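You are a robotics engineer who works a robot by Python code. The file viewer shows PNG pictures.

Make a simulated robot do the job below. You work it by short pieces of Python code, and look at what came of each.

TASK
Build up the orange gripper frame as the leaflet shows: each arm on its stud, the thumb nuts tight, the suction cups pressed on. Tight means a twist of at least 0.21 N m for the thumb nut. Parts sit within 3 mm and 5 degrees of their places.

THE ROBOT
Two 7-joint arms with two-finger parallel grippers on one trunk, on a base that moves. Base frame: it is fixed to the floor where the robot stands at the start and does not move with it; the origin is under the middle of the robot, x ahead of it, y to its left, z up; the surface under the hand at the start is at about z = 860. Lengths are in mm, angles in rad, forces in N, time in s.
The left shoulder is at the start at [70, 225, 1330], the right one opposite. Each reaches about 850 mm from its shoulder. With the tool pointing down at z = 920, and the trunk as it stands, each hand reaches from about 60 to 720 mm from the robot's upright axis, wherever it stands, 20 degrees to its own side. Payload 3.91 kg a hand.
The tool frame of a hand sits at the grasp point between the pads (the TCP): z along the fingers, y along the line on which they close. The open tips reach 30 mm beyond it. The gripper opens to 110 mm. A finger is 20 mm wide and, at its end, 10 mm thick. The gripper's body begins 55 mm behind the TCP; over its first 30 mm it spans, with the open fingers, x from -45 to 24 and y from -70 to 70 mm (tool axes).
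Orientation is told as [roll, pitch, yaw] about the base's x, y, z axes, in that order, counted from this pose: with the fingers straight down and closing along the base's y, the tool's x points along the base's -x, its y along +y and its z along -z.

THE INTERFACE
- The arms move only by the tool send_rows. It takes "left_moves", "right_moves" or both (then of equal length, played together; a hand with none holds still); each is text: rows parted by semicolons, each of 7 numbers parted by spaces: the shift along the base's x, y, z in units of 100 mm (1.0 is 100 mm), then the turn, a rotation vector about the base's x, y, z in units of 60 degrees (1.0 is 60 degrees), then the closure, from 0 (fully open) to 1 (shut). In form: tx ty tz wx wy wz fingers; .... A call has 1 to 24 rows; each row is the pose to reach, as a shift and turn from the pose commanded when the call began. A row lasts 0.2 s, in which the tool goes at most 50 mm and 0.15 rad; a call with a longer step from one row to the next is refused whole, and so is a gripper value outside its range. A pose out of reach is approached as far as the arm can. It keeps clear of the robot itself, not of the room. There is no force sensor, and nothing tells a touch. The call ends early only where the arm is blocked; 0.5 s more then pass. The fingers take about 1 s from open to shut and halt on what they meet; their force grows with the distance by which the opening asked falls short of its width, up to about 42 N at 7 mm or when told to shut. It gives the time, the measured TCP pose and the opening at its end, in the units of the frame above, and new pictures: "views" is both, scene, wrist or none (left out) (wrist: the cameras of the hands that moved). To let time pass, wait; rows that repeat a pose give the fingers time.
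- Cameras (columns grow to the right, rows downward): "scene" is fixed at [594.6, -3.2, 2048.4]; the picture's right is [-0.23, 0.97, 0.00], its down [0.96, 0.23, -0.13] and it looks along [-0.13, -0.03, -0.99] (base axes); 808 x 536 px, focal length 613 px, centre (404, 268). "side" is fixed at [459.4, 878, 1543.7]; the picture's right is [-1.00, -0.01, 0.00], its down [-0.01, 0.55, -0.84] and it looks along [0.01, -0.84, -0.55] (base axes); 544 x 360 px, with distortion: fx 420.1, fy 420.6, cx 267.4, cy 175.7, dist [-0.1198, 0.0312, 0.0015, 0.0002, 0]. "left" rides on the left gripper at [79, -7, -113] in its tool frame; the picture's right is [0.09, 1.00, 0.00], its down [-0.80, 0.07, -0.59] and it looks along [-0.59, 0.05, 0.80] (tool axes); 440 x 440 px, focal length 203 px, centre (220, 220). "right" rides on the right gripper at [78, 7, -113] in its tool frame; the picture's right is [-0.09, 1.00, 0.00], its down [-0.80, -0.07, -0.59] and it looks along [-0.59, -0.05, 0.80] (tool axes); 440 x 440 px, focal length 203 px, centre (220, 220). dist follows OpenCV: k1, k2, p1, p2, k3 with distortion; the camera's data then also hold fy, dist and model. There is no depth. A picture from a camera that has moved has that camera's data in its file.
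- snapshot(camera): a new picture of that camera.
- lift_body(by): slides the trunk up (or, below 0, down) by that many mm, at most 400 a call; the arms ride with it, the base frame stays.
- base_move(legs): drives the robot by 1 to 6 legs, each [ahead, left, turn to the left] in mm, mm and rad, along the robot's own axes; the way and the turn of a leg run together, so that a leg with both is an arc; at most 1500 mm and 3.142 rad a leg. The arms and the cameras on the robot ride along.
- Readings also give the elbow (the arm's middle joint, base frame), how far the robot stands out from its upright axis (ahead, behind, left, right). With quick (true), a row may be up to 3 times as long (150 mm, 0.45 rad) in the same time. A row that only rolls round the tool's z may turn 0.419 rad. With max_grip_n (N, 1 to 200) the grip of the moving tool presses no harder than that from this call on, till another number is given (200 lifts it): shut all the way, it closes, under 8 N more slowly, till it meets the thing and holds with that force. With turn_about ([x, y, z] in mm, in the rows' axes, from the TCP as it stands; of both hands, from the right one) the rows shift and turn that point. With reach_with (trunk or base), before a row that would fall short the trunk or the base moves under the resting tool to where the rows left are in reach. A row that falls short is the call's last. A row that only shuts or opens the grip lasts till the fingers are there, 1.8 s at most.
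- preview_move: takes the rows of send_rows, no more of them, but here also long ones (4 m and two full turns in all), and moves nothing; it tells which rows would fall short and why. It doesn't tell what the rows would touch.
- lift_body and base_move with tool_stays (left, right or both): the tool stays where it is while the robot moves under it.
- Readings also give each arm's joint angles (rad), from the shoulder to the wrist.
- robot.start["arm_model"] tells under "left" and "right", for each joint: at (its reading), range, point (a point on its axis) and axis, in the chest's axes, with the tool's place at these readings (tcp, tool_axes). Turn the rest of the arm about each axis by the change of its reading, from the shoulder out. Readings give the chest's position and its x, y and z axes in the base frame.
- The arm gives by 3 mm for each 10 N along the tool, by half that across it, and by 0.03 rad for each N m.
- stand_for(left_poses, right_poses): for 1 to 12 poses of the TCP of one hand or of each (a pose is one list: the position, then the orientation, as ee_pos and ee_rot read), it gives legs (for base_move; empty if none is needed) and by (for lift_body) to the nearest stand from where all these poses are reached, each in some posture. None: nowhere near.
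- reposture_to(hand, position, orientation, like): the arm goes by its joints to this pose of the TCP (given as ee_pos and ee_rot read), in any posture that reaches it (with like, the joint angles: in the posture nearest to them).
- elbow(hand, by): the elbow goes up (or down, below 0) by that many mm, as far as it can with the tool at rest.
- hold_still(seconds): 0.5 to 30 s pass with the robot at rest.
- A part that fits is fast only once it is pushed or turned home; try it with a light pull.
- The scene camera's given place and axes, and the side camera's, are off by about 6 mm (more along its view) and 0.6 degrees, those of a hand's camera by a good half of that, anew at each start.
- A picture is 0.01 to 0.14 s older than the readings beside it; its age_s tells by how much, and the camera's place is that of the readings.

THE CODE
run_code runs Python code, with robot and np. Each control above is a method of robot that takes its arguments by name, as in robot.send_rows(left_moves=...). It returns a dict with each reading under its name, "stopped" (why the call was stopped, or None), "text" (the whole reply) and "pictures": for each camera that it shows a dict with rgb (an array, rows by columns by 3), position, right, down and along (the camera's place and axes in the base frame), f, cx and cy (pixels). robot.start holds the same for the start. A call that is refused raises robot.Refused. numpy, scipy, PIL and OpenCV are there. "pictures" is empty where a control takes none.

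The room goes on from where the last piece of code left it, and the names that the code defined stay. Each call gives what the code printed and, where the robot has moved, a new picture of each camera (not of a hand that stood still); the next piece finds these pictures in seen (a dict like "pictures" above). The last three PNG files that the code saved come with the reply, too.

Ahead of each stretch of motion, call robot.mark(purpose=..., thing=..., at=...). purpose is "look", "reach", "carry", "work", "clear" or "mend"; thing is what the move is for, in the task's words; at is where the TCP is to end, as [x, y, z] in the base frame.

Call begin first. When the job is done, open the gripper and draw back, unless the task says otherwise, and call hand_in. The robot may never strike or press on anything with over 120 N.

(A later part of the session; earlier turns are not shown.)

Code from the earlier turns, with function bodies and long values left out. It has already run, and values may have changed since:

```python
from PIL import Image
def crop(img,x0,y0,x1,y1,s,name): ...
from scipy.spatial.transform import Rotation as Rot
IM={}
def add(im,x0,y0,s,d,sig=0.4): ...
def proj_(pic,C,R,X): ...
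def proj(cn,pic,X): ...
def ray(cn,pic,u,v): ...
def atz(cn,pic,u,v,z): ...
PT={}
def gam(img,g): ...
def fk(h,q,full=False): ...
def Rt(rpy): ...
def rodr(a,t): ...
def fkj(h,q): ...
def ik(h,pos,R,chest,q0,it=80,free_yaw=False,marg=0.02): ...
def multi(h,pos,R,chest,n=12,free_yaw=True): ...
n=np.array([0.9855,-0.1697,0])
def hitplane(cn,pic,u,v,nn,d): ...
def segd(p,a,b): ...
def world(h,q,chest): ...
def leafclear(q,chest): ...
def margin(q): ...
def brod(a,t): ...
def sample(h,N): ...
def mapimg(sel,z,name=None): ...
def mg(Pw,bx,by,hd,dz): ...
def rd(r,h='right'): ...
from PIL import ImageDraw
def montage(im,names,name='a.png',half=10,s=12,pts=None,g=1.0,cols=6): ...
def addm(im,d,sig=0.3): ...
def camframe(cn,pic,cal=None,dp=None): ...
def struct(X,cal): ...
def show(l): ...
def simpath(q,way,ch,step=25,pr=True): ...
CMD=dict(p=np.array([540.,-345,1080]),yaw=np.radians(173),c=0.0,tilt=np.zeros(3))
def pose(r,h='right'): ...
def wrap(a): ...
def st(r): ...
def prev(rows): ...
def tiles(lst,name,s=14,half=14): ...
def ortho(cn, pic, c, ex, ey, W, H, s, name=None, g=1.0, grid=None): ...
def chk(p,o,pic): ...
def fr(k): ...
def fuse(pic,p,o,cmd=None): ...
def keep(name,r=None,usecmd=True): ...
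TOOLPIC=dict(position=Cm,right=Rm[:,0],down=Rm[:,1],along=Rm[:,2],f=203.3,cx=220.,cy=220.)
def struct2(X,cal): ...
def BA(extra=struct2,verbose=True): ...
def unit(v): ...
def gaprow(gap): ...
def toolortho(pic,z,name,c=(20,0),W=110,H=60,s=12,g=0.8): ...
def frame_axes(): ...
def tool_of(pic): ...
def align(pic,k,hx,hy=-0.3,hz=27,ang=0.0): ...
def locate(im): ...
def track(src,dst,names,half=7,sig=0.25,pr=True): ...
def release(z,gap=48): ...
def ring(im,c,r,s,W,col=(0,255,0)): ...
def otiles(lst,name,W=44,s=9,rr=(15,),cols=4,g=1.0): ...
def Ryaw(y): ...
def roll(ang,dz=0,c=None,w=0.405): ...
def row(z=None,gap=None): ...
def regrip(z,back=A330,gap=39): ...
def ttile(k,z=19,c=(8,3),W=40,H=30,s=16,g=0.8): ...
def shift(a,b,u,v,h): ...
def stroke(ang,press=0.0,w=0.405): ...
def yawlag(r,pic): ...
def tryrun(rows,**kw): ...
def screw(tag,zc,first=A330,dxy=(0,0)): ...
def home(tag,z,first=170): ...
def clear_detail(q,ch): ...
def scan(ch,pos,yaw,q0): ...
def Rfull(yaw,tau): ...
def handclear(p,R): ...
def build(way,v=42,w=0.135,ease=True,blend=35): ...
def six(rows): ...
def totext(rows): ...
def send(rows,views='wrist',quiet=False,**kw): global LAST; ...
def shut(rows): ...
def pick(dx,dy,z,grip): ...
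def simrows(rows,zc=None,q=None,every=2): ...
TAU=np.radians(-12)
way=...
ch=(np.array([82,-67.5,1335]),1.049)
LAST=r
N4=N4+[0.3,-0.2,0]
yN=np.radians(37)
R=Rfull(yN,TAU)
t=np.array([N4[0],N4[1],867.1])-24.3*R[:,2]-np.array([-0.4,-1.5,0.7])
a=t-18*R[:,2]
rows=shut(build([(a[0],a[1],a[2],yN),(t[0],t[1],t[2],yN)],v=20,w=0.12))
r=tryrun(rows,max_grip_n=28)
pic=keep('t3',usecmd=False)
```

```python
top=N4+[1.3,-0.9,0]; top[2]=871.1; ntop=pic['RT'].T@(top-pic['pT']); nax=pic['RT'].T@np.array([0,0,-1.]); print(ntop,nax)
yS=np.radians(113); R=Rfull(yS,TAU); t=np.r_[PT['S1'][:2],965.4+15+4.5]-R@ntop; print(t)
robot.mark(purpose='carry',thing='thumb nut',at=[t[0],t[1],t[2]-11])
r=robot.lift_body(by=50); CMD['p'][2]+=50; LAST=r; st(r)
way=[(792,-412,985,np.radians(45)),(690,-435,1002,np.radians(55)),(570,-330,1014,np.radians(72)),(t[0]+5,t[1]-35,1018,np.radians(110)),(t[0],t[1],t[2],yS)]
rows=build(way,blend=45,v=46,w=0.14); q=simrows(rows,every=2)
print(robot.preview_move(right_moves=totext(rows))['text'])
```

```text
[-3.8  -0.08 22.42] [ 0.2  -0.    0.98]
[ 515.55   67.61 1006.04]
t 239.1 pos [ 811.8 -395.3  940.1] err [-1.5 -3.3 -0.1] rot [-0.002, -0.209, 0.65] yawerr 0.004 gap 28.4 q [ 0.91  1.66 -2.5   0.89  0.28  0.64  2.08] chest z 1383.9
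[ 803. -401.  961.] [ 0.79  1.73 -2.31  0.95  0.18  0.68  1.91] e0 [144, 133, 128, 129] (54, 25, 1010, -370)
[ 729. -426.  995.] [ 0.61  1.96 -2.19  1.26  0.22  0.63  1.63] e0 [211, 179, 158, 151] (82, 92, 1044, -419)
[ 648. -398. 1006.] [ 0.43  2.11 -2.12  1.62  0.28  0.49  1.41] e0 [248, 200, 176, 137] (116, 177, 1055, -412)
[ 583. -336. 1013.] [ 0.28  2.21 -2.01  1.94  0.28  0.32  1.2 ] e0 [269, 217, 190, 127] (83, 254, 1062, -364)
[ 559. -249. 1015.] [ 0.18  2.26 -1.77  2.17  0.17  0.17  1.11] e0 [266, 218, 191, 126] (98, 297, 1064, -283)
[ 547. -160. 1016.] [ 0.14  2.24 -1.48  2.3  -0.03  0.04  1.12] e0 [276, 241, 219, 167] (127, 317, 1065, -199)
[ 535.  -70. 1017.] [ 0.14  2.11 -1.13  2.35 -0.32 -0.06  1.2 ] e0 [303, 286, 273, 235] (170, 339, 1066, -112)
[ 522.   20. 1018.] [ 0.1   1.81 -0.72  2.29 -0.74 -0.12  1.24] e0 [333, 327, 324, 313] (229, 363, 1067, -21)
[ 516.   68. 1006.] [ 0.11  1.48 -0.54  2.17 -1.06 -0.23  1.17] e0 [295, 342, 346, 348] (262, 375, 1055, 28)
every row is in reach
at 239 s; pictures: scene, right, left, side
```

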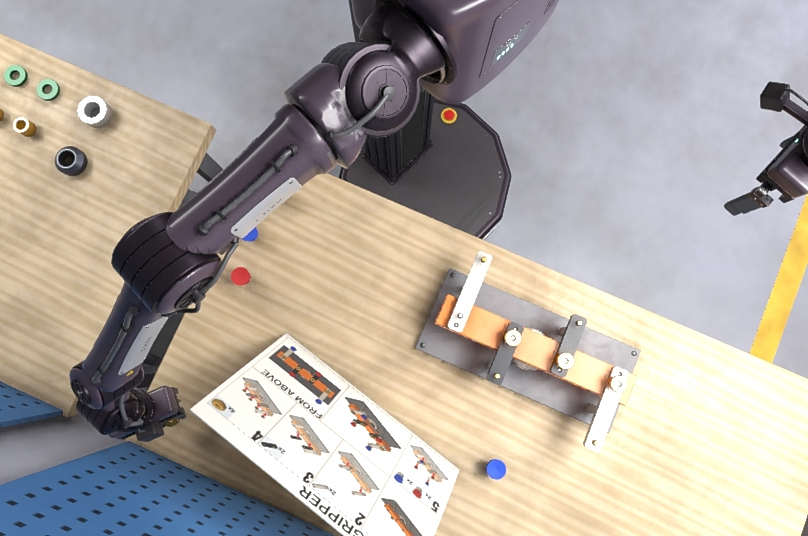

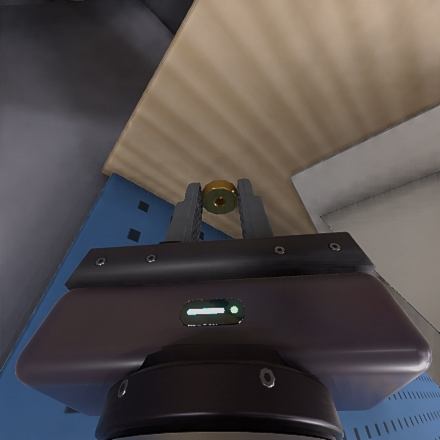

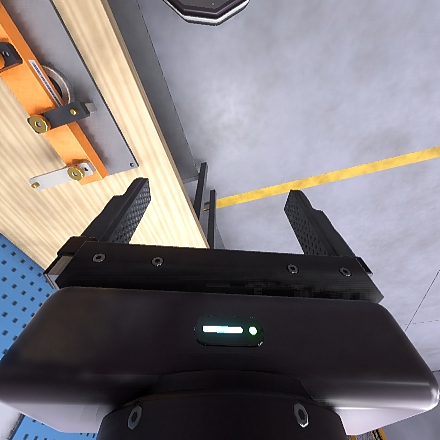

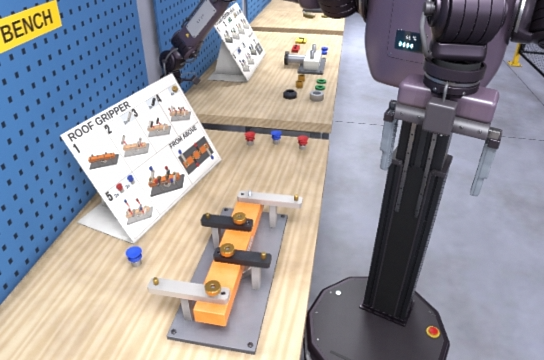

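```python
r=send(rows); pic=keep('t4'); print(pic['raw'])
montage('t4','S2 H1 P1 H2 O1 O2 b1 b2 T1 K1'.split(),half=20,s=7,cols=5)
def heldnut(pic,name):
    tp=dict(TOOLPIC); tp['rgb']=pic['rgb']; ex=np.cross([0,1,0],nax)
    im=Image.fromarray(ortho('right',tp,ntop,ex,[0,1,0],50,50,14,None,0.8)); ring(im,(0,0),0.3,14,50); ring(im,(0,0),15,14,50); return im
im=Image.new('RGB',(1400,700)); im.paste(heldnut(IM['t3'][1],''),(0,0)); im.paste(heldnut(pic,''),(700,0)); im.save('b.png')
```

```text
t 243.0 pos [ 513.4   64.  1005.7] err [-2.2 -3.6 -0.3] rot [0.004, -0.21, 1.973] yawerr 0.001 gap 28.4 q [ 0.21  1.52 -0.66  2.2  -1.02 -0.23  1.19] chest z 1384.8
[array([ 513.4,   64. , 1005.7]), array([ 512.48,   65.12, 1005.67]), array([ 515.55,   67.61, 1006.04])]
at 243 s; pictures: scene, right, side, a.png, b.png
```

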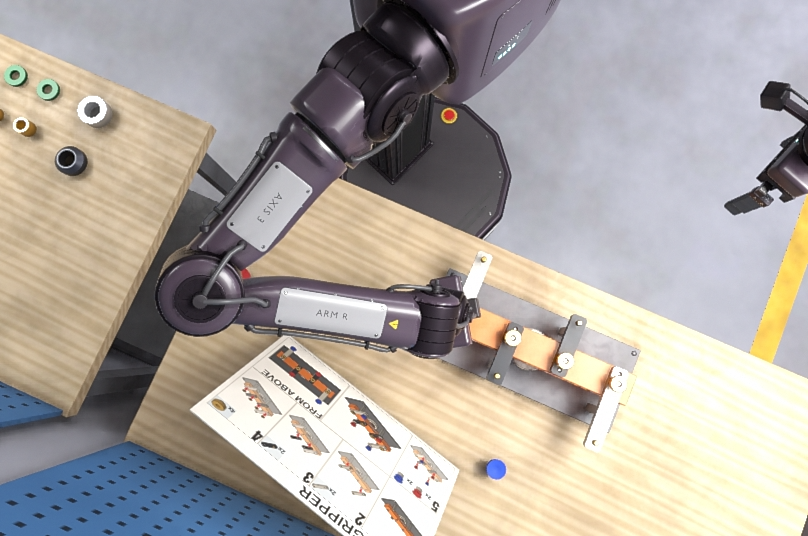

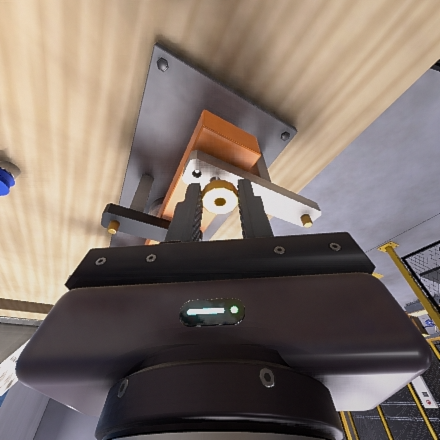

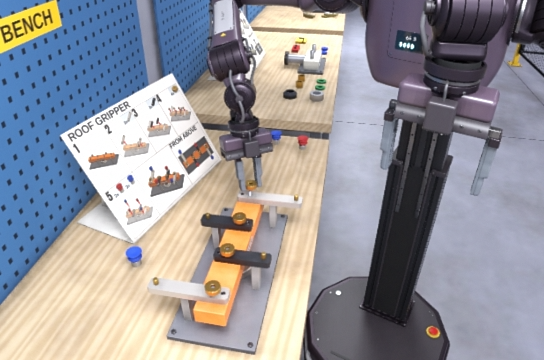

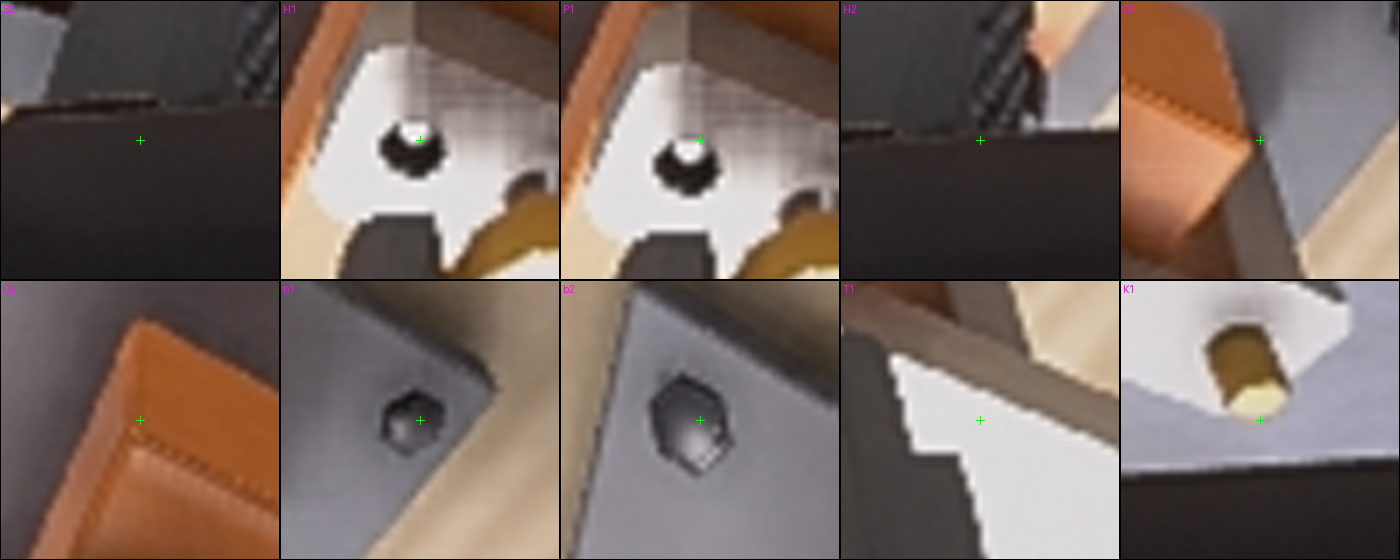

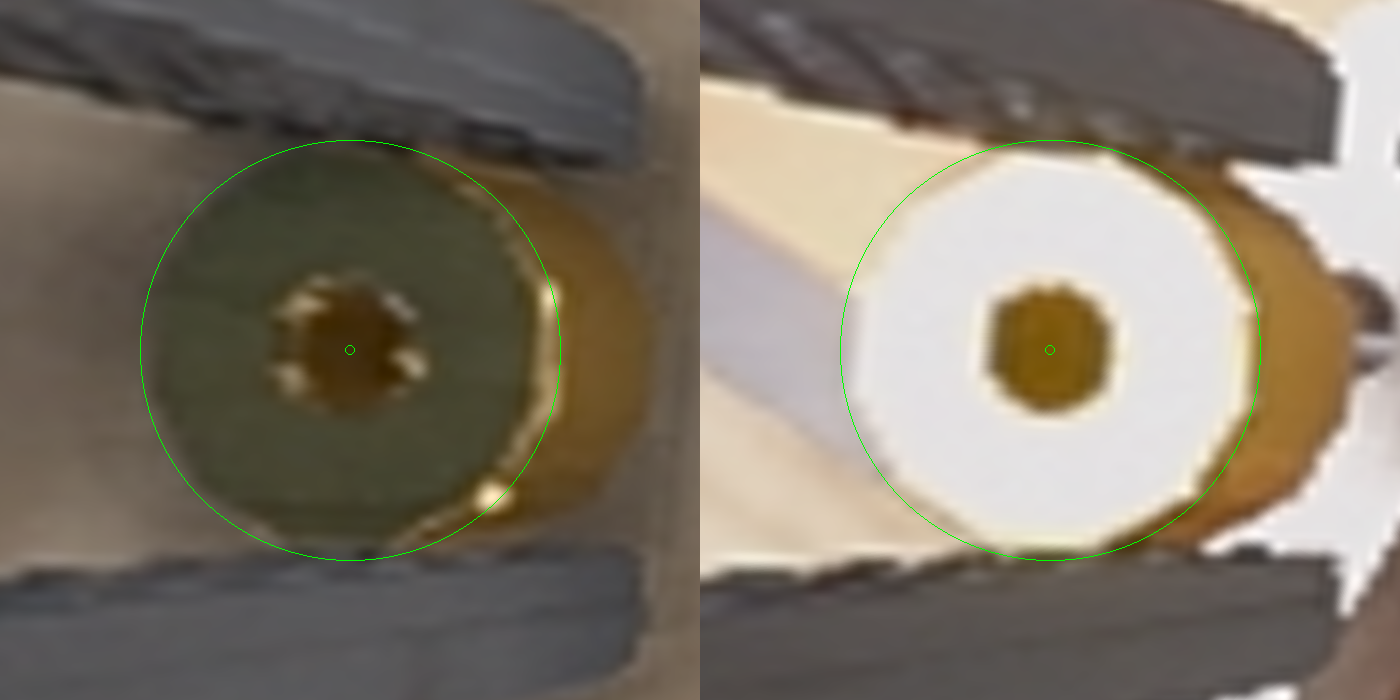

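```python
addm('t4',dict(H1=(413,148),P1=(688,149),O1=(1251,146),O2=(133,428),b1=(413,422),b2=(691,424),K1=(1259,401)),0.25)
pic=keep('t4',usecmd=False)
BA(); show('S1 K1 H1'); pT,RT=tool_of(pic); print(pT,CMD['p'],Rot.from_matrix(RT@Rfull(CMD['yaw'],CMD['tau']).T).as_rotvec()*1000)
bot=pT+RT@(ntop+15*nax); dv=PT['S1']-bot; print('to stud',dv,RT@nax*1000)
crop(seen['side']['rgb'],228,170,278,215,20,'a.png')
print(proj('side',seen['side'],np.array([PT['S1'],bot,bot+[0,0,15]]))*20-[228*20,170*20])
```

```text
right cal [ 0.06  0.65 -4.54] [0.13 0.05 0.02] sd [0.2  0.55 0.7 ] [0.06 0.04 0.04]
q3 rms 0.17 dp [-0.07 -0.27  0.07] [-0.03  0.08 -0.98] []
q4 rms 0.15 dp [ 0.51 -0.56 -0.02] [-0.03  0.72  0.24] []
r3 rms 0.12 dp [-0.07 -0.21  0.57] [0.03 0.09 0.63] []
r4 rms 0.12 dp [ 0.48 -0.22  1.2 ] [0.34 0.62 0.  ] []
t4 rms 0.16 dp [-0.13 -0.18  0.19] [-0.51  0.26  0.03] []
S1 [512.3, 75.3, 965.5]; K1 [404.3, 92.8, 966.2]; H1 [530.5, 72.4, 954.7]
[ 513.     64.65 1005.48] [ 515.55   67.61 1006.04] [-0.87  3.43  3.24]
to stud [ 2.71  2.92 -3.8 ] [  -4.1     3.46 -999.99]
[[437.03 424.45]
 [460.44 383.74]
 [457.17 278.64]]
at 243 s; pictures: a.png
```

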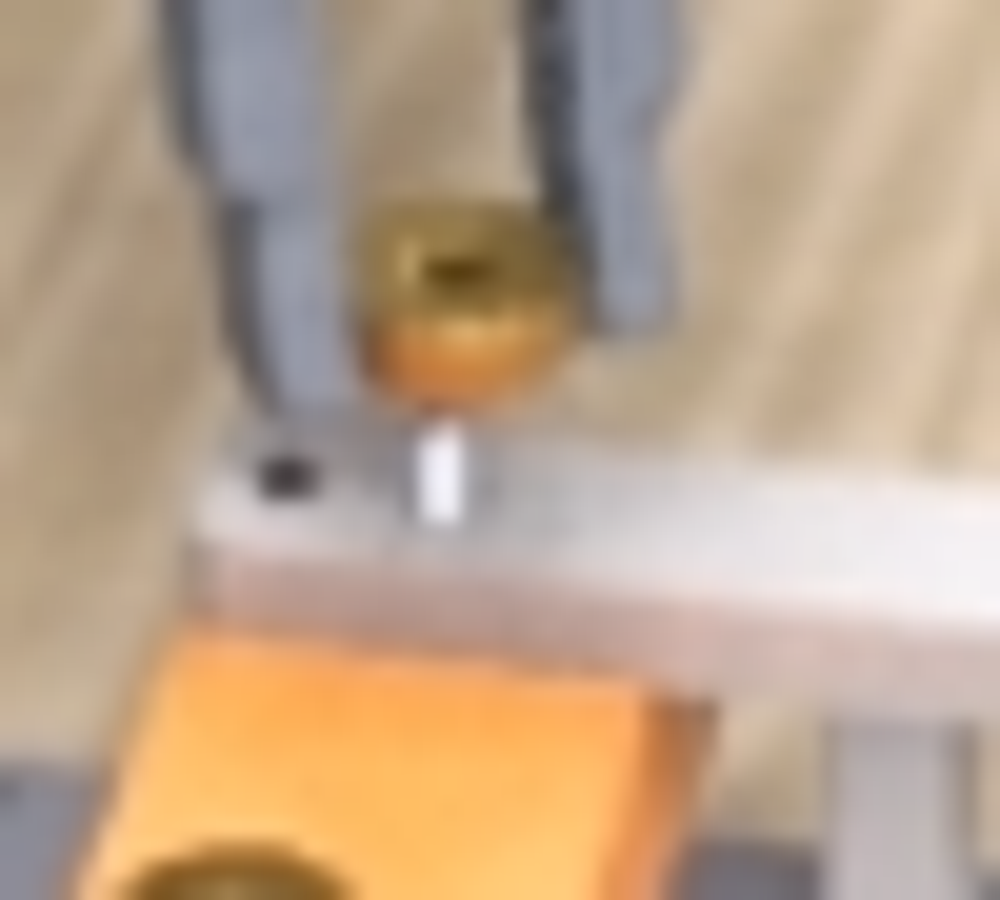

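```python
CMD['p']=pT.copy(); p=CMD['p']+[dv[0],dv[1],0]; y=CMD['yaw']; z0=p[2]
r=send([[p[0],p[1],z0-dz,y,1] for dz in (0.7,1.8,3.5,6,8.5,10.5,11.5)]); pic=keep('t5',usecmd=False); print(pic['raw'])
track('t4','t5','H1 O1 O2 b1 b2 K1'.split()); locate('t5'); pT,RT=tool_of(pic); bot=pT+RT@(ntop+15*nax); print('to stud',PT['S1']-bot,pT-CMD['p'])
heldnut(pic,'').save('b.png'); crop(robot.snapshot(camera='side')['pictures']['side']['rgb'],228,170,278,215,20,'a.png')
```

```text
t 244.7 pos [515.8  68.9 996.7] err [0.1 1.3 2.7] rot [0.005, -0.212, 1.975] yawerr 0.003 gap 28.4 q [ 0.21  1.49 -0.67  2.16 -1.02 -0.24  1.16] chest z 1384.8
[array([515.8,  68.9, 996.7]), array([514.75,  68.03, 994.96])]
[('H1', 'lost'), ('O1', [-0.03, 0.77], 0.93), ('O2', [0.05, 0.09], 0.92), ('b1', [-0.5, 0.21], 0.95), ('b2', [-0.47, 0.16], 0.96), ('K1', [0.16, -0.31], 0.82)]
dp [-0.08 -0.05 -0.42] [-0.19 -0.25 -0.41] rms 0.27 [('O1', [0.5, -0.6])]
to stud [ 0.26 -0.67  5.57] [-0.22  0.62  2.12]
at 245 s; pictures: scene, right, side, b.png, a.png
```

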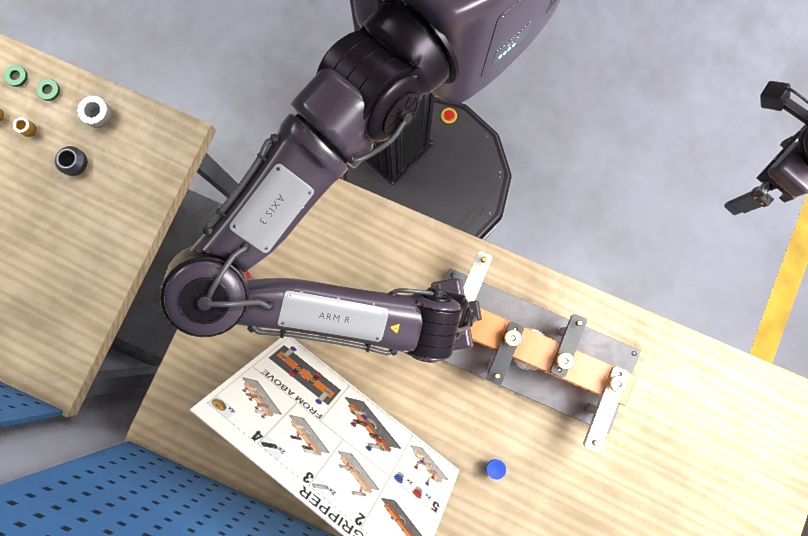

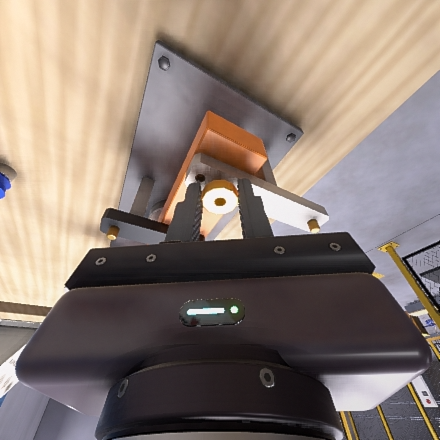

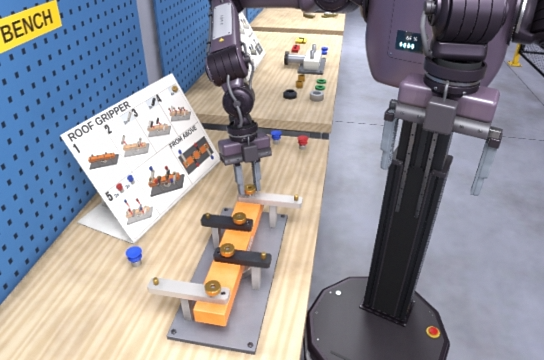

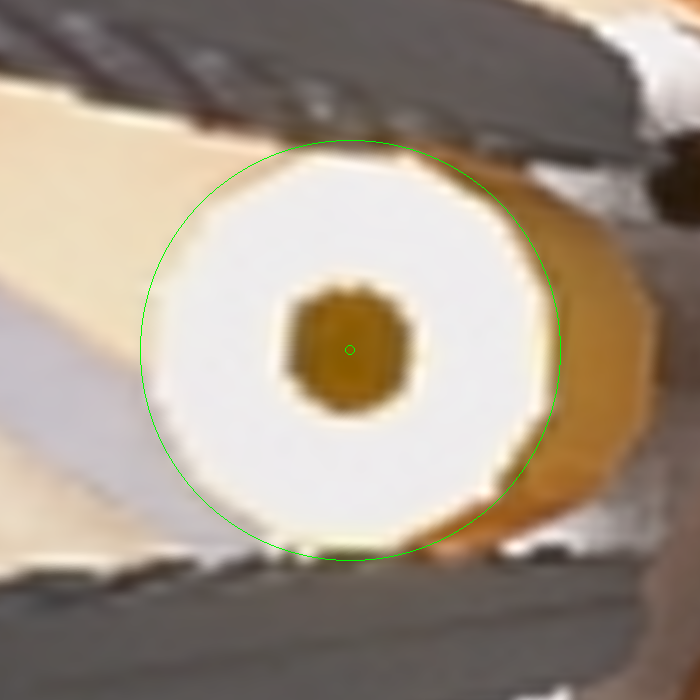

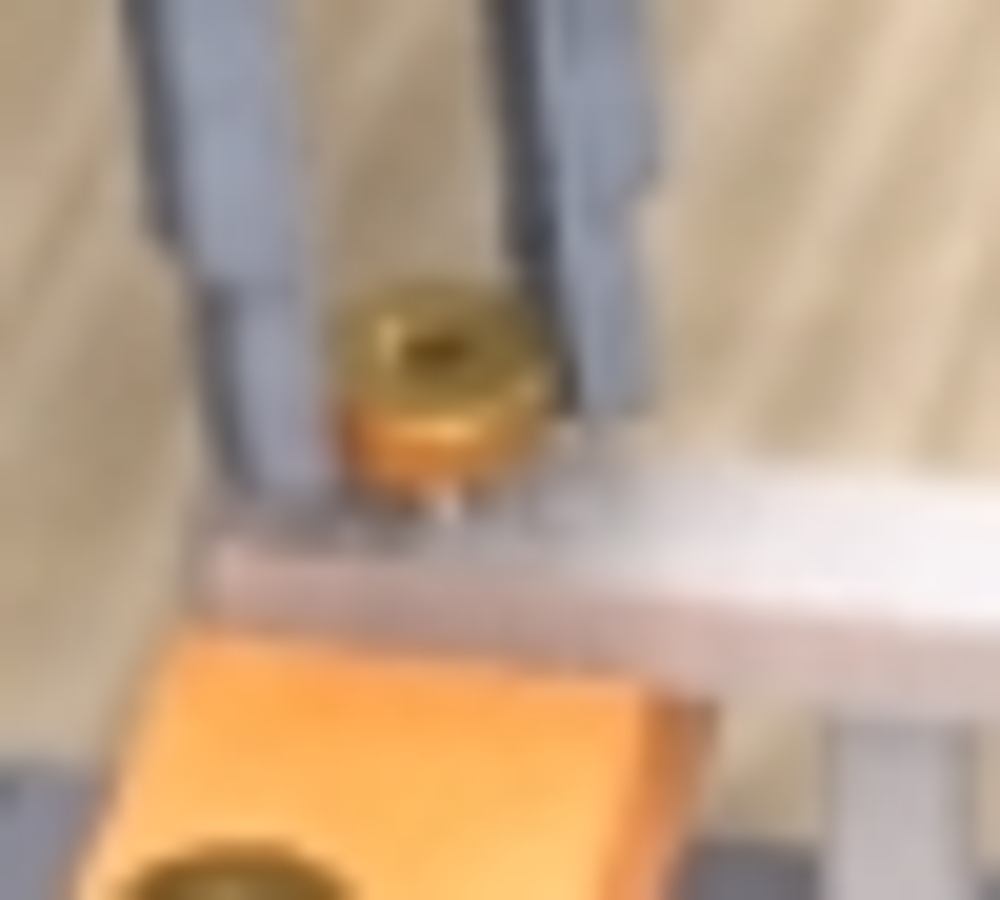

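```python
robot.mark(purpose='work',thing='thumb nut',at=[PT['S1'][0],PT['S1'][1],989])
p=CMD['p'].copy(); p[2]+=1.5; y=CMD['yaw']; c=1-42/110; tgt=np.r_[PT['S1'][:2]-[0,0.3],993.7]
rows=[np.r_[p,y,1,TAU],np.r_[p,y,c,TAU]]
for s_,dy_ in ((0.3,0.05),(0.7,0.16),(1,0.29)): rows.append(np.r_[p+(tgt-p)*s_,y+dy_,c,TAU*(1-s_)])
rest=np.radians(240)-0.29; N=11; wt=np.ones(N); wt[0]=0.75; wt[-1]=0.6
for s_ in np.cumsum(wt)/wt.sum(): rows.append(np.r_[tgt,y+0.29+rest*s_,c,0])
rows=shut(np.array(rows))
r=tryrun(rows); pic=keep('t6',usecmd=False); print(pic['raw'])
Image.fromarray(np.hstack([ttile('n5',c=(0,0),W=40,H=40),ttile('t6',c=(0,0),W=40,H=40)])).save('a.png')
```

```text
17 right hand would fall short: row 13, 14, 15, 16, 17 (row 13: joint 5, 7 at its end (1 is at the shoulder); short by 2.0 mm and 1.292 rad; another posture of the arm reaches the last pose; with reach_with the robot looks for a place from which the rows are in reach)
Traceback (most recent call last):
  File "code93", line 9, in <module>
    r=tryrun(rows); pic=keep('t6',usecmd=False); print(pic['raw'])
  File "code68", line 4, in tryrun
    if 'every row' not in tx: raise RuntimeError('short')
                              ^^^^^^^^^^^^^^^^^^^^^^^^^^^
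RuntimeError: short
at 245 s; pictures: scene, side
```

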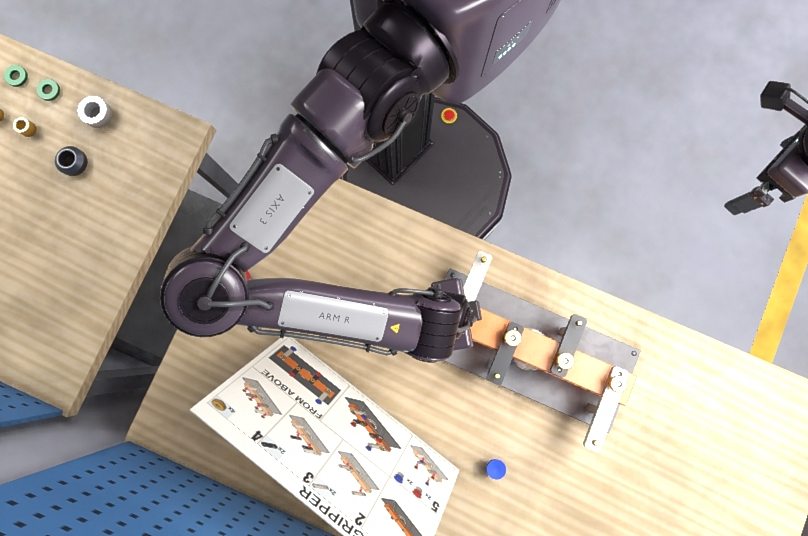

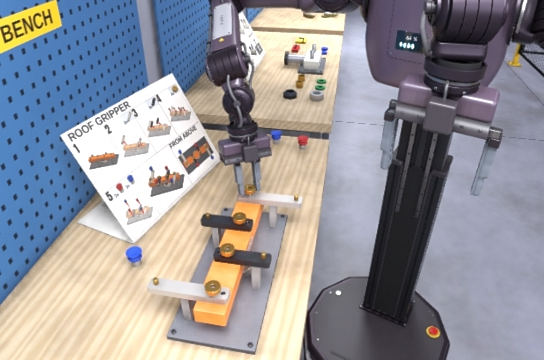

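```python
ch=(np.array([82,-67.5,1385]),1.049); qn=np.array(LAST['right_joint angles']); print(qn,LAST['right_elbow'],world('right',qn,ch)[0][3])
q=simrows(rows[:8],every=1)
print()
for q in scan(ch,tgt,np.radians(170),[0.9,1.3,-1.4,2.0,-1.2,-0.4,0.3])[::3]: print('  ',q,world('right',q,ch)[0][3].round())
print()
def scanR(ch,pos,R,q0):
    q,e_=ik('right',pos,R,ch,q0); out=[q]
    for sgn in (1,-1):
        qq=q.copy(); pv=None
        for k in range(24):
            nv=np.linalg.svd(fkj('right',qq)[2])[2][-1]; nv*= np.sign(nv[0])*sgn if pv is None else np.sign(nv@pv); pv=nv
            q2,e_=ik('right',pos,R,ch,qq+0.12*nv)
            if e_>1 or np.linalg.norm(q2-qq)<0.03: break
            qq=q2; out.append(qq) if sgn>0 else out.insert(0,qq)
    return out
for q in scanR(ch,CMD['p'],Rfull(CMD['yaw'],TAU),qn)[::3]: print('  ',q,world('right',q,ch)[0][3].round())
```

```text
[ 0.21  1.49 -0.67  2.16 -1.02 -0.24  1.16] [577.5, -251.1, 1351.5] [ 577.89 -251.43 1352.56]
[516.  68. 995.] [ 0.21  1.47 -0.67  2.15 -1.02 -0.25  1.15] e0 [293, 337, 344, 347] (261, 375, 1044, 28)
[516.  68. 995.] [ 0.21  1.47 -0.68  2.15 -1.02 -0.25  1.15] e0 [293, 337, 344, 347] (261, 375, 1044, 28)
[515.  70. 995.] [ 0.26  1.38 -0.66  2.12 -1.19 -0.3   1.14] e0 [276, 346, 353, 349] (265, 376, 1046, 39)
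[513.  73. 994.] [ 0.35  1.26 -0.68  2.08 -1.38 -0.37  1.1 ] e0 [261, 359, 365, 352] (270, 375, 1048, 56)
[512.  75. 994.] [ 0.54  1.23 -0.87  2.06 -1.45 -0.4   1.05] e0 [262, 373, 374, 354] (274, 374, 1049, 71)
[512.  75. 994.] [ 0.56  1.23 -0.9   2.06 -1.44 -0.39  0.77] e0 [264, 374, 374, 354] (268, 362, 1049, 91)
[512.  75. 994.] [ 0.6   1.24 -0.94  2.06 -1.42 -0.39  0.4 ] e0 [265, 374, 374, 354] (266, 358, 1049, 94)
[512.  75. 994.] [ 0.63  1.25 -0.97  2.06 -1.41 -0.38  0.02] e0 [267, 375, 374, 354] (271, 355, 1049, 84)

   [ 0.54  1.23 -0.87  2.06 -1.45 -0.4   0.34] [ 584. -200. 1293.]
   [ 0.72  1.26 -1.09  2.07 -1.38 -0.36  0.36] [ 591. -195. 1312.]
   [ 0.95  1.29 -1.36  2.08 -1.31 -0.32  0.38] [ 596. -189. 1330.]
   [ 1.19  1.29 -1.62  2.08 -1.25 -0.29  0.4 ] [ 600. -182. 1347.]
   [ 1.42  1.28 -1.89  2.09 -1.19 -0.26  0.42] [ 604. -174. 1364.]
   [ 1.65  1.24 -2.15  2.1  -1.11 -0.22  0.45] [ 606. -164. 1384.]
   [ 1.86  1.18 -2.41  2.11 -1.02 -0.18  0.49] [ 607. -149. 1408.]

   [-0.26  1.03  0.06  2.09 -1.44 -0.46  1.  ] [ 522. -268. 1233.]
   [-0.24  1.25 -0.1   2.12 -1.24 -0.35  1.07] [ 553. -267. 1287.]
   [-0.1   1.4  -0.32  2.14 -1.1  -0.28  1.12] [ 570. -258. 1326.]
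   [ 0.12  1.46 -0.59  2.14 -1.03 -0.25  1.14] [ 577. -252. 1344.]
   [ 0.37  1.49 -0.85  2.15 -1.   -0.24  1.16] [ 580. -248. 1353.]
   [ 0.61  1.5  -1.11  2.15 -0.98 -0.23  1.17] [ 581. -245. 1359.]
   [ 0.86  1.5  -1.37  2.15 -0.96 -0.23  1.17] [ 583. -243. 1363.]
   [ 1.11  1.51 -1.63  2.15 -0.95 -0.22  1.18] [ 584. -241. 1368.]
   [ 1.36  1.5  -1.89  2.15 -0.93 -0.21  1.19] [ 585. -239. 1372.]
   [ 1.61  1.49 -2.14  2.15 -0.91 -0.21  1.19] [ 586. -236. 1377.]
   [ 1.86  1.47 -2.41  2.16 -0.88 -0.2   1.21] [ 588. -232. 1384.]
at 245 s; pictures: none, as the robot has not moved
```

```python
def totext(rows):
    out=[]; pw=np.zeros(3)
    for k in six(rows):
        d=(k[:3]-CMD['p'])/100
        if abs(k[5]-CMD['tau'])<1e-9: w=np.array([0,0,k[3]-CMD['yaw']])
        else:
            w=Rot.from_matrix(Rfull(k[3],k[5])@Rfull(CMD['yaw'],CMD['tau']).T).as_rotvec()
            if np.linalg.norm(pw)>2 and w@pw<0: w=w*(1-2*np.pi/np.linalg.norm(w))
        pw=w
        out.append('%.5f %.5f %.5f %.6f %.6f %.6f %.4f'%(*d,*(w/(np.pi/3)),np.clip(k[4],0,1)))
    return '; '.join(out)
print(robot.preview_move(right_moves=totext(rows))['text'])
extra=[np.r_[tgt,rows[-1,3]-a_,1,0] for a_ in np.linspace(0.8,5.76,7)]
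print(robot.preview_move(right_moves=totext(np.vstack([rows[:5],rows[8:9],rows[12:13],rows[-1:],extra])))['text'])
```

```text
every row is in reach
right hand would fall short: row 7, 8, 9, 10, 11, 12, 14 (row 7: joint 5, 7 at its end (1 is at the shoulder); short by 1.0 mm and 1.309 rad; another posture of the arm reaches the last pose; with reach_with the robot looks for a place from which the rows are in reach)
at 245 s; pictures: scene, side
```

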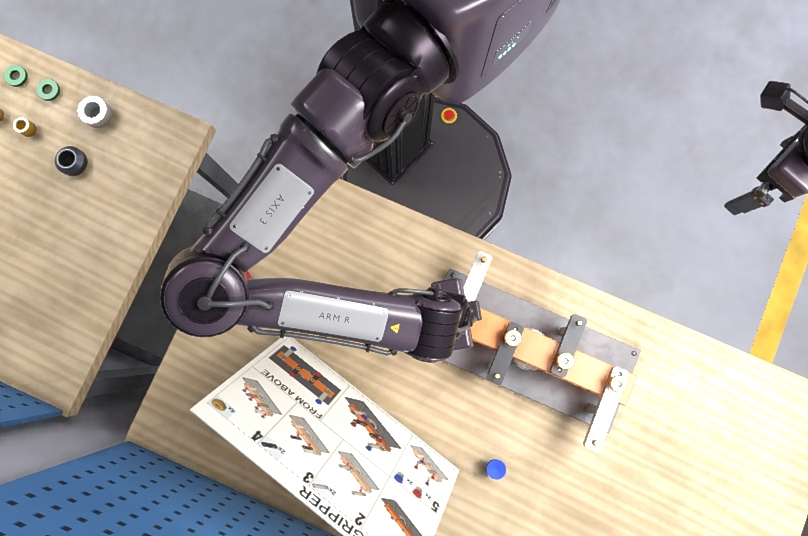

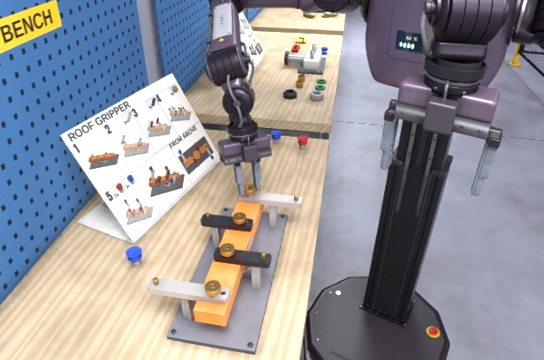

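```python
try: r=send(rows)
except robot.Refused as ex:
    print('refused',ex); send(rows[:5],views='none'); r=tryrun(rows[5:])
pic=keep('t6',usecmd=False); print(pic['raw'])
Image.fromarray(np.hstack([ttile('n5',c=(0,0),W=40,H=40),ttile('t6',c=(0,0),W=40,H=40)])).save('a.png')
```

```text
t 250.0 pos [513.6  75.2 995. ] err [1.3 0.2 1.3] rot [0.0, 0.001, -0.122] yawerr 0.000 gap 28.4 q [ 0.86  1.29 -1.24  2.1  -1.34 -0.34 -2.81] chest z 1385.0
[array([513.6,  75.2, 995. ]), array([511.93,  74.98, 995.06])]
at 250 s; pictures: scene, right, side, a.png
```

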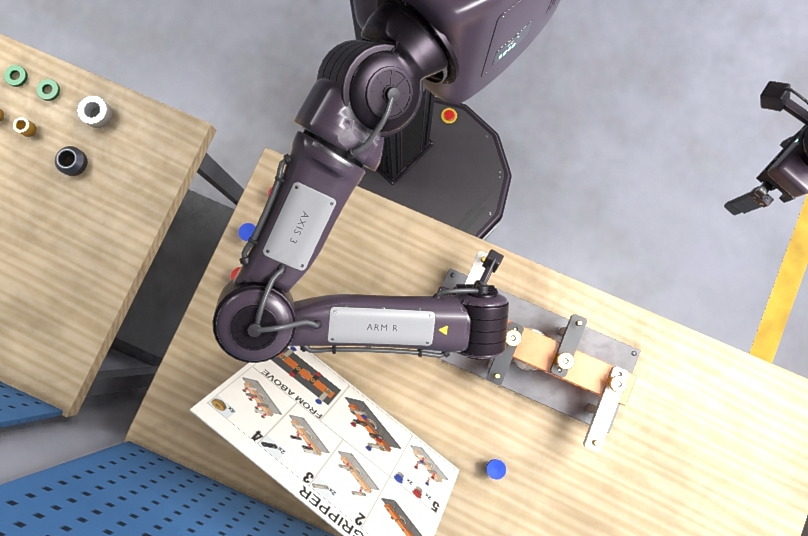

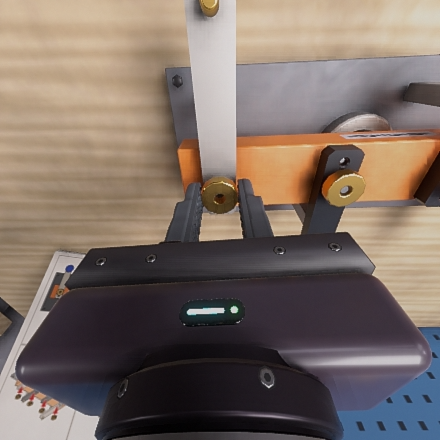

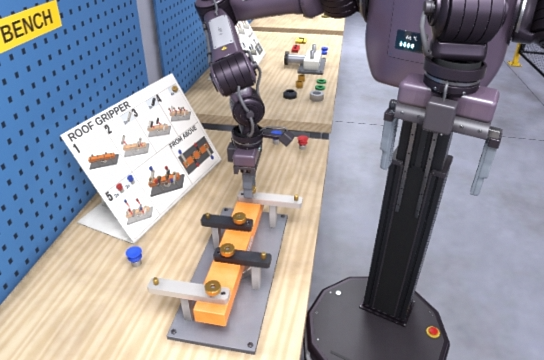

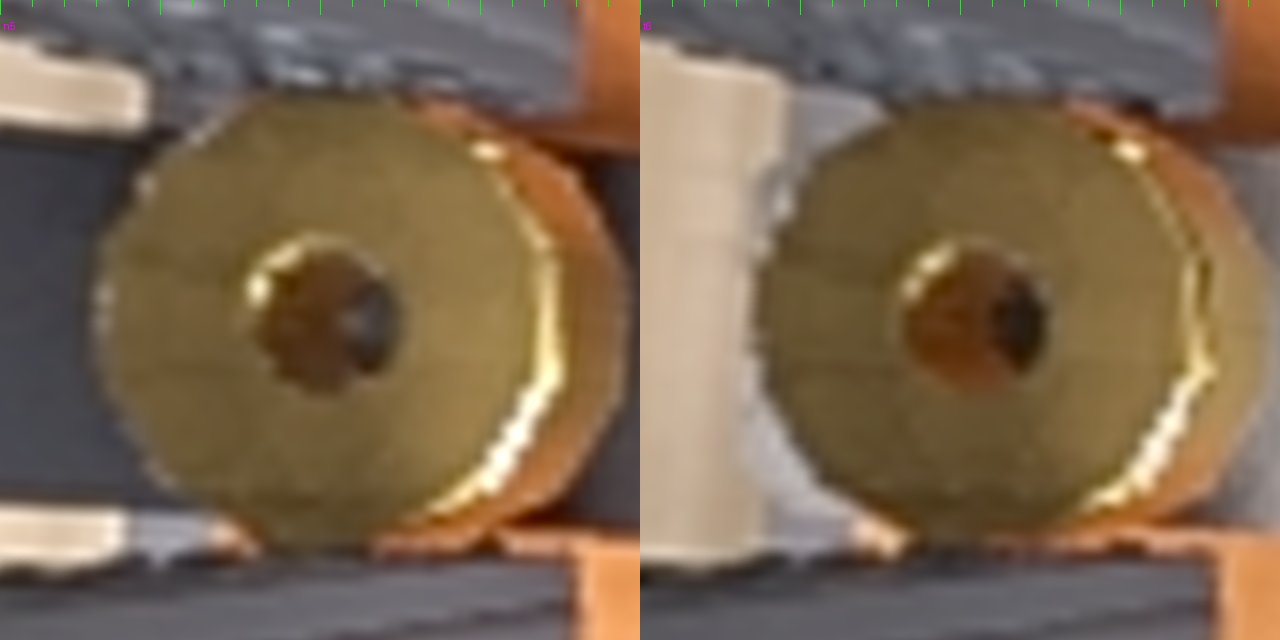

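```python
z=screw('t',993.3,first=np.radians(326))
```

```text
16 every row is in reach
t 253.9 pos [512.7  77.1 994.1] err [0.4 2.1 4. ] rot [-0.002, 0.002, 0.472] yawerr 0.001 gap 28.0 q [ 0.67  1.26 -1.01  2.08 -1.41 -0.37  2.86] chest z 1382.6
lag [0.76 0.49]
t 259.0 pos [513.1  75.8 992.7] err [0.8 0.8 0.5] rot [-0.001, 0.002, -0.051] yawerr 0.001 gap 28.0 q [ 0.86  1.29 -1.26  2.08 -1.33 -0.34 -2.89] chest z 1388.8
t 262.4 pos [513.6  74.9 991.5] err [ 1.3 -0.1  1.1] rot [-0.002, -0.001, 0.468] yawerr -0.003 gap 28.0 q [ 0.65  1.26 -1.01  2.08 -1.4  -0.38  2.86] chest z 1385.8
lag [-3.24 -2.09]
t 267.6 pos [512.6  73.8 992.5] err [ 0.3 -1.2  1.5] rot [0.0, 0.001, -0.05] yawerr 0.002 gap 28.0 q [ 0.85  1.29 -1.24  2.08 -1.33 -0.35 -2.89] chest z 1386.7
t 271.1 pos [512.4  75.6 991.4] err [0.1 0.6 2.1] rot [0.002, 0.0, 0.465] yawerr -0.006 gap 28.0 q [ 0.65  1.26 -1.    2.08 -1.39 -0.38  2.85] chest z 1385.7
lag [-6.24 -3.31]
t 276.3 pos [513.5  75.  991.3] err [ 1.2 -0.   1.4] rot [0.001, -0.003, -0.048] yawerr 0.004 gap 28.0 q [ 0.84  1.29 -1.23  2.08 -1.33 -0.35 -2.89] chest z 1386.6
t 279.7 pos [513.8  75.5 990.3] err [1.5 0.5 2.2] rot [0.006, -0.003, 0.473] yawerr 0.002 gap 28.0 q [ 0.61  1.25 -0.98  2.07 -1.39 -0.39  2.84] chest z 1388.4
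lag [1.76 0.95]
at 280 s; pictures: scene, right, side, a.png
```

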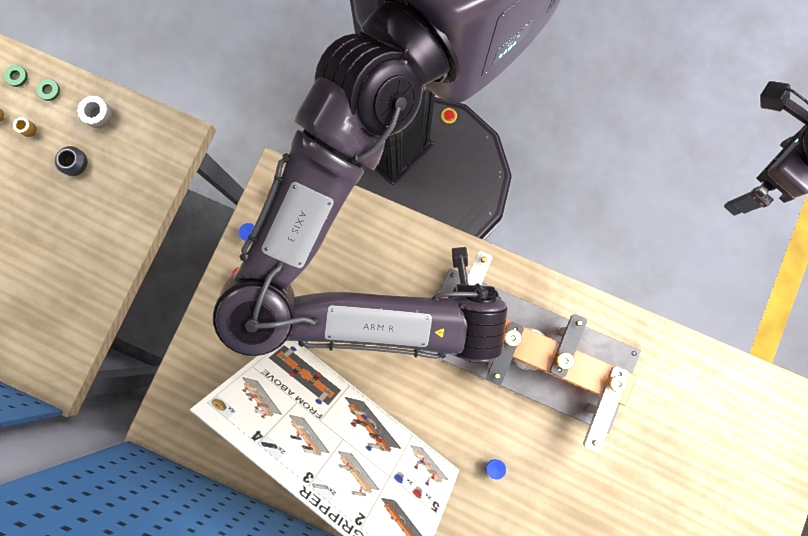

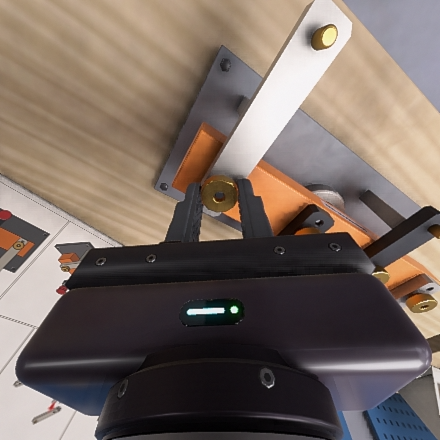

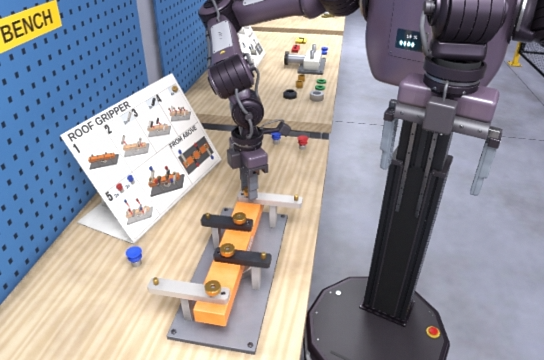

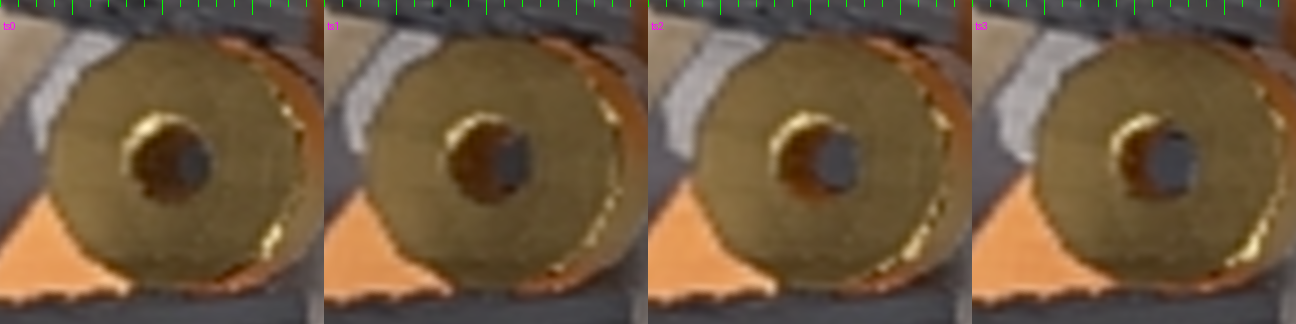

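```python
home('t',z-0.7)
```

```text
t 284.5 pos [512.9  74.2 990.1] err [ 0.6 -0.8  2.1] rot [-0.001, 0.0, -0.055] yawerr -0.003 gap 28.0 q [ 0.87  1.28 -1.27  2.08 -1.32 -0.35 -2.89] chest z 1385.4
t 287.4 pos [514.5  75.6 988.3] err [2.2 0.6 0.9] rot [0.001, -0.005, -3.019] yawerr 0.000 gap 28.9 q [ 0.79  1.28 -1.16  2.08 -1.36 -0.35  0.07] chest z 1382.4
170 lag [0.42 1.17]
t 288.5 pos [514.3  75.1 989.4] err [2.  0.1 2. ] rot [0.004, 0.0, 3.095] yawerr 0.006 gap 28.5 q [ 0.78  1.27 -1.16  2.08 -1.37 -0.36  0.24] chest z 1382.7
180 lag [5.77 5.38]
t 289.5 pos [512.7  75.3 990.7] err [0.4 0.3 3.4] rot [0.007, 0.007, 2.925] yawerr 0.010 gap 29.1 q [ 0.77  1.26 -1.15  2.08 -1.38 -0.36  0.42] chest z 1382.7
190 lag [10.3  12.45]
at 289 s; pictures: scene, right, side, a.png
```

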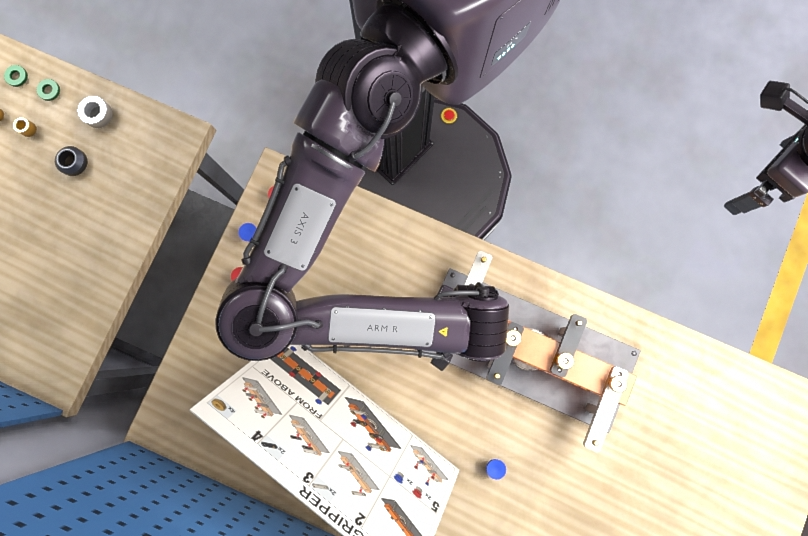

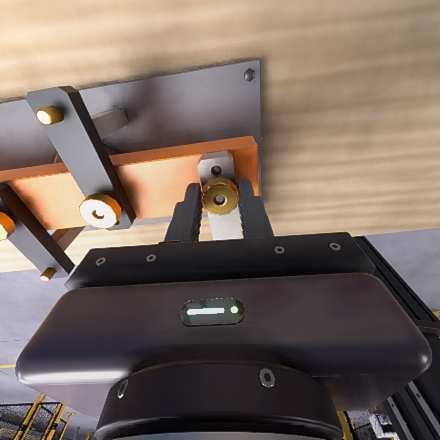

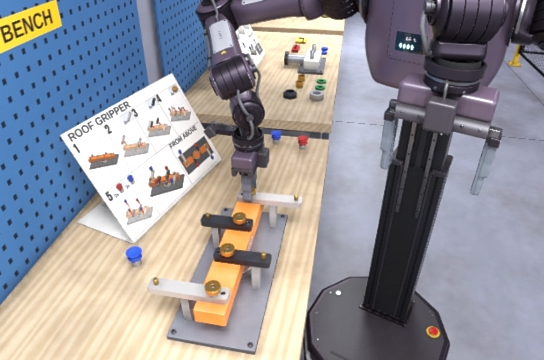

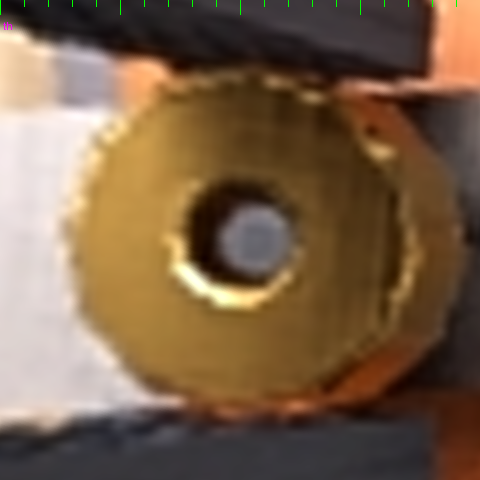

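```python
def vprofile(k,X,s=12):
    cn,pic=IM[k]; C,_=camframe(cn,pic); d=unit(X-C); ex=np.array([d[1],-d[0],0]); c=np.r_[X[:2],875]
    im=Image.fromarray(ortho(cn,pic,c,ex,[0,0,-1],50,80,s,None,0.8)); dr=ImageDraw.Draw(im)
    for z in range(840,915,5): dr.line([0,(915-z)*s,14,(915-z)*s],fill=(0,255,0)); dr.text((16,(915-z)*s-5),str(z),fill=(0,255,0))
    for x in range(-20,21,5): dr.line([(x+25)*s,0,(x+25)*s,12],fill=(0,255,0))
    dr.text((60,20),k+' elev %.0f'%np.degrees(np.arctan2(C[2]-875,np.linalg.norm((X-C)[:2]))),fill=(255,0,255)); return np.array(im)
IM['sideX']=('side',seen['side'])
Image.fromarray(np.hstack([vprofile('r2',PT['R1'],10),vprofile('g3',PT['B1'],10),vprofile('sideX',PT['B2'],10)])).save('a.png')
crop(IM['r2'][1]['rgb'],360,228,440,298,12,'b.png')
show('R1 R2 B1 B2 K1 K2 K3 K4')
otiles([('c1',PT['B1']),('g3',PT['B1']),('r1',PT['R1']),('right2',PT['R2'])],'c.png',W=50,s=8,rr=(0.3,18))
```

```text
R1 [362.5, -318.8, 893.0]; R2 [535.2, -345.1, 893.0]; B1 [448.5, -353.8, 893.0]; B2 [765.6, 208.7, 893.0]; K1 [404.3, 92.8, 966.2]; K2 [600.4, 161.7, 965.2]; K3 [475.0, 283.8, 965.7]; K4 [664.9, 348.5, 970.5]
at 289 s; pictures: a.png, b.png, c.png
```

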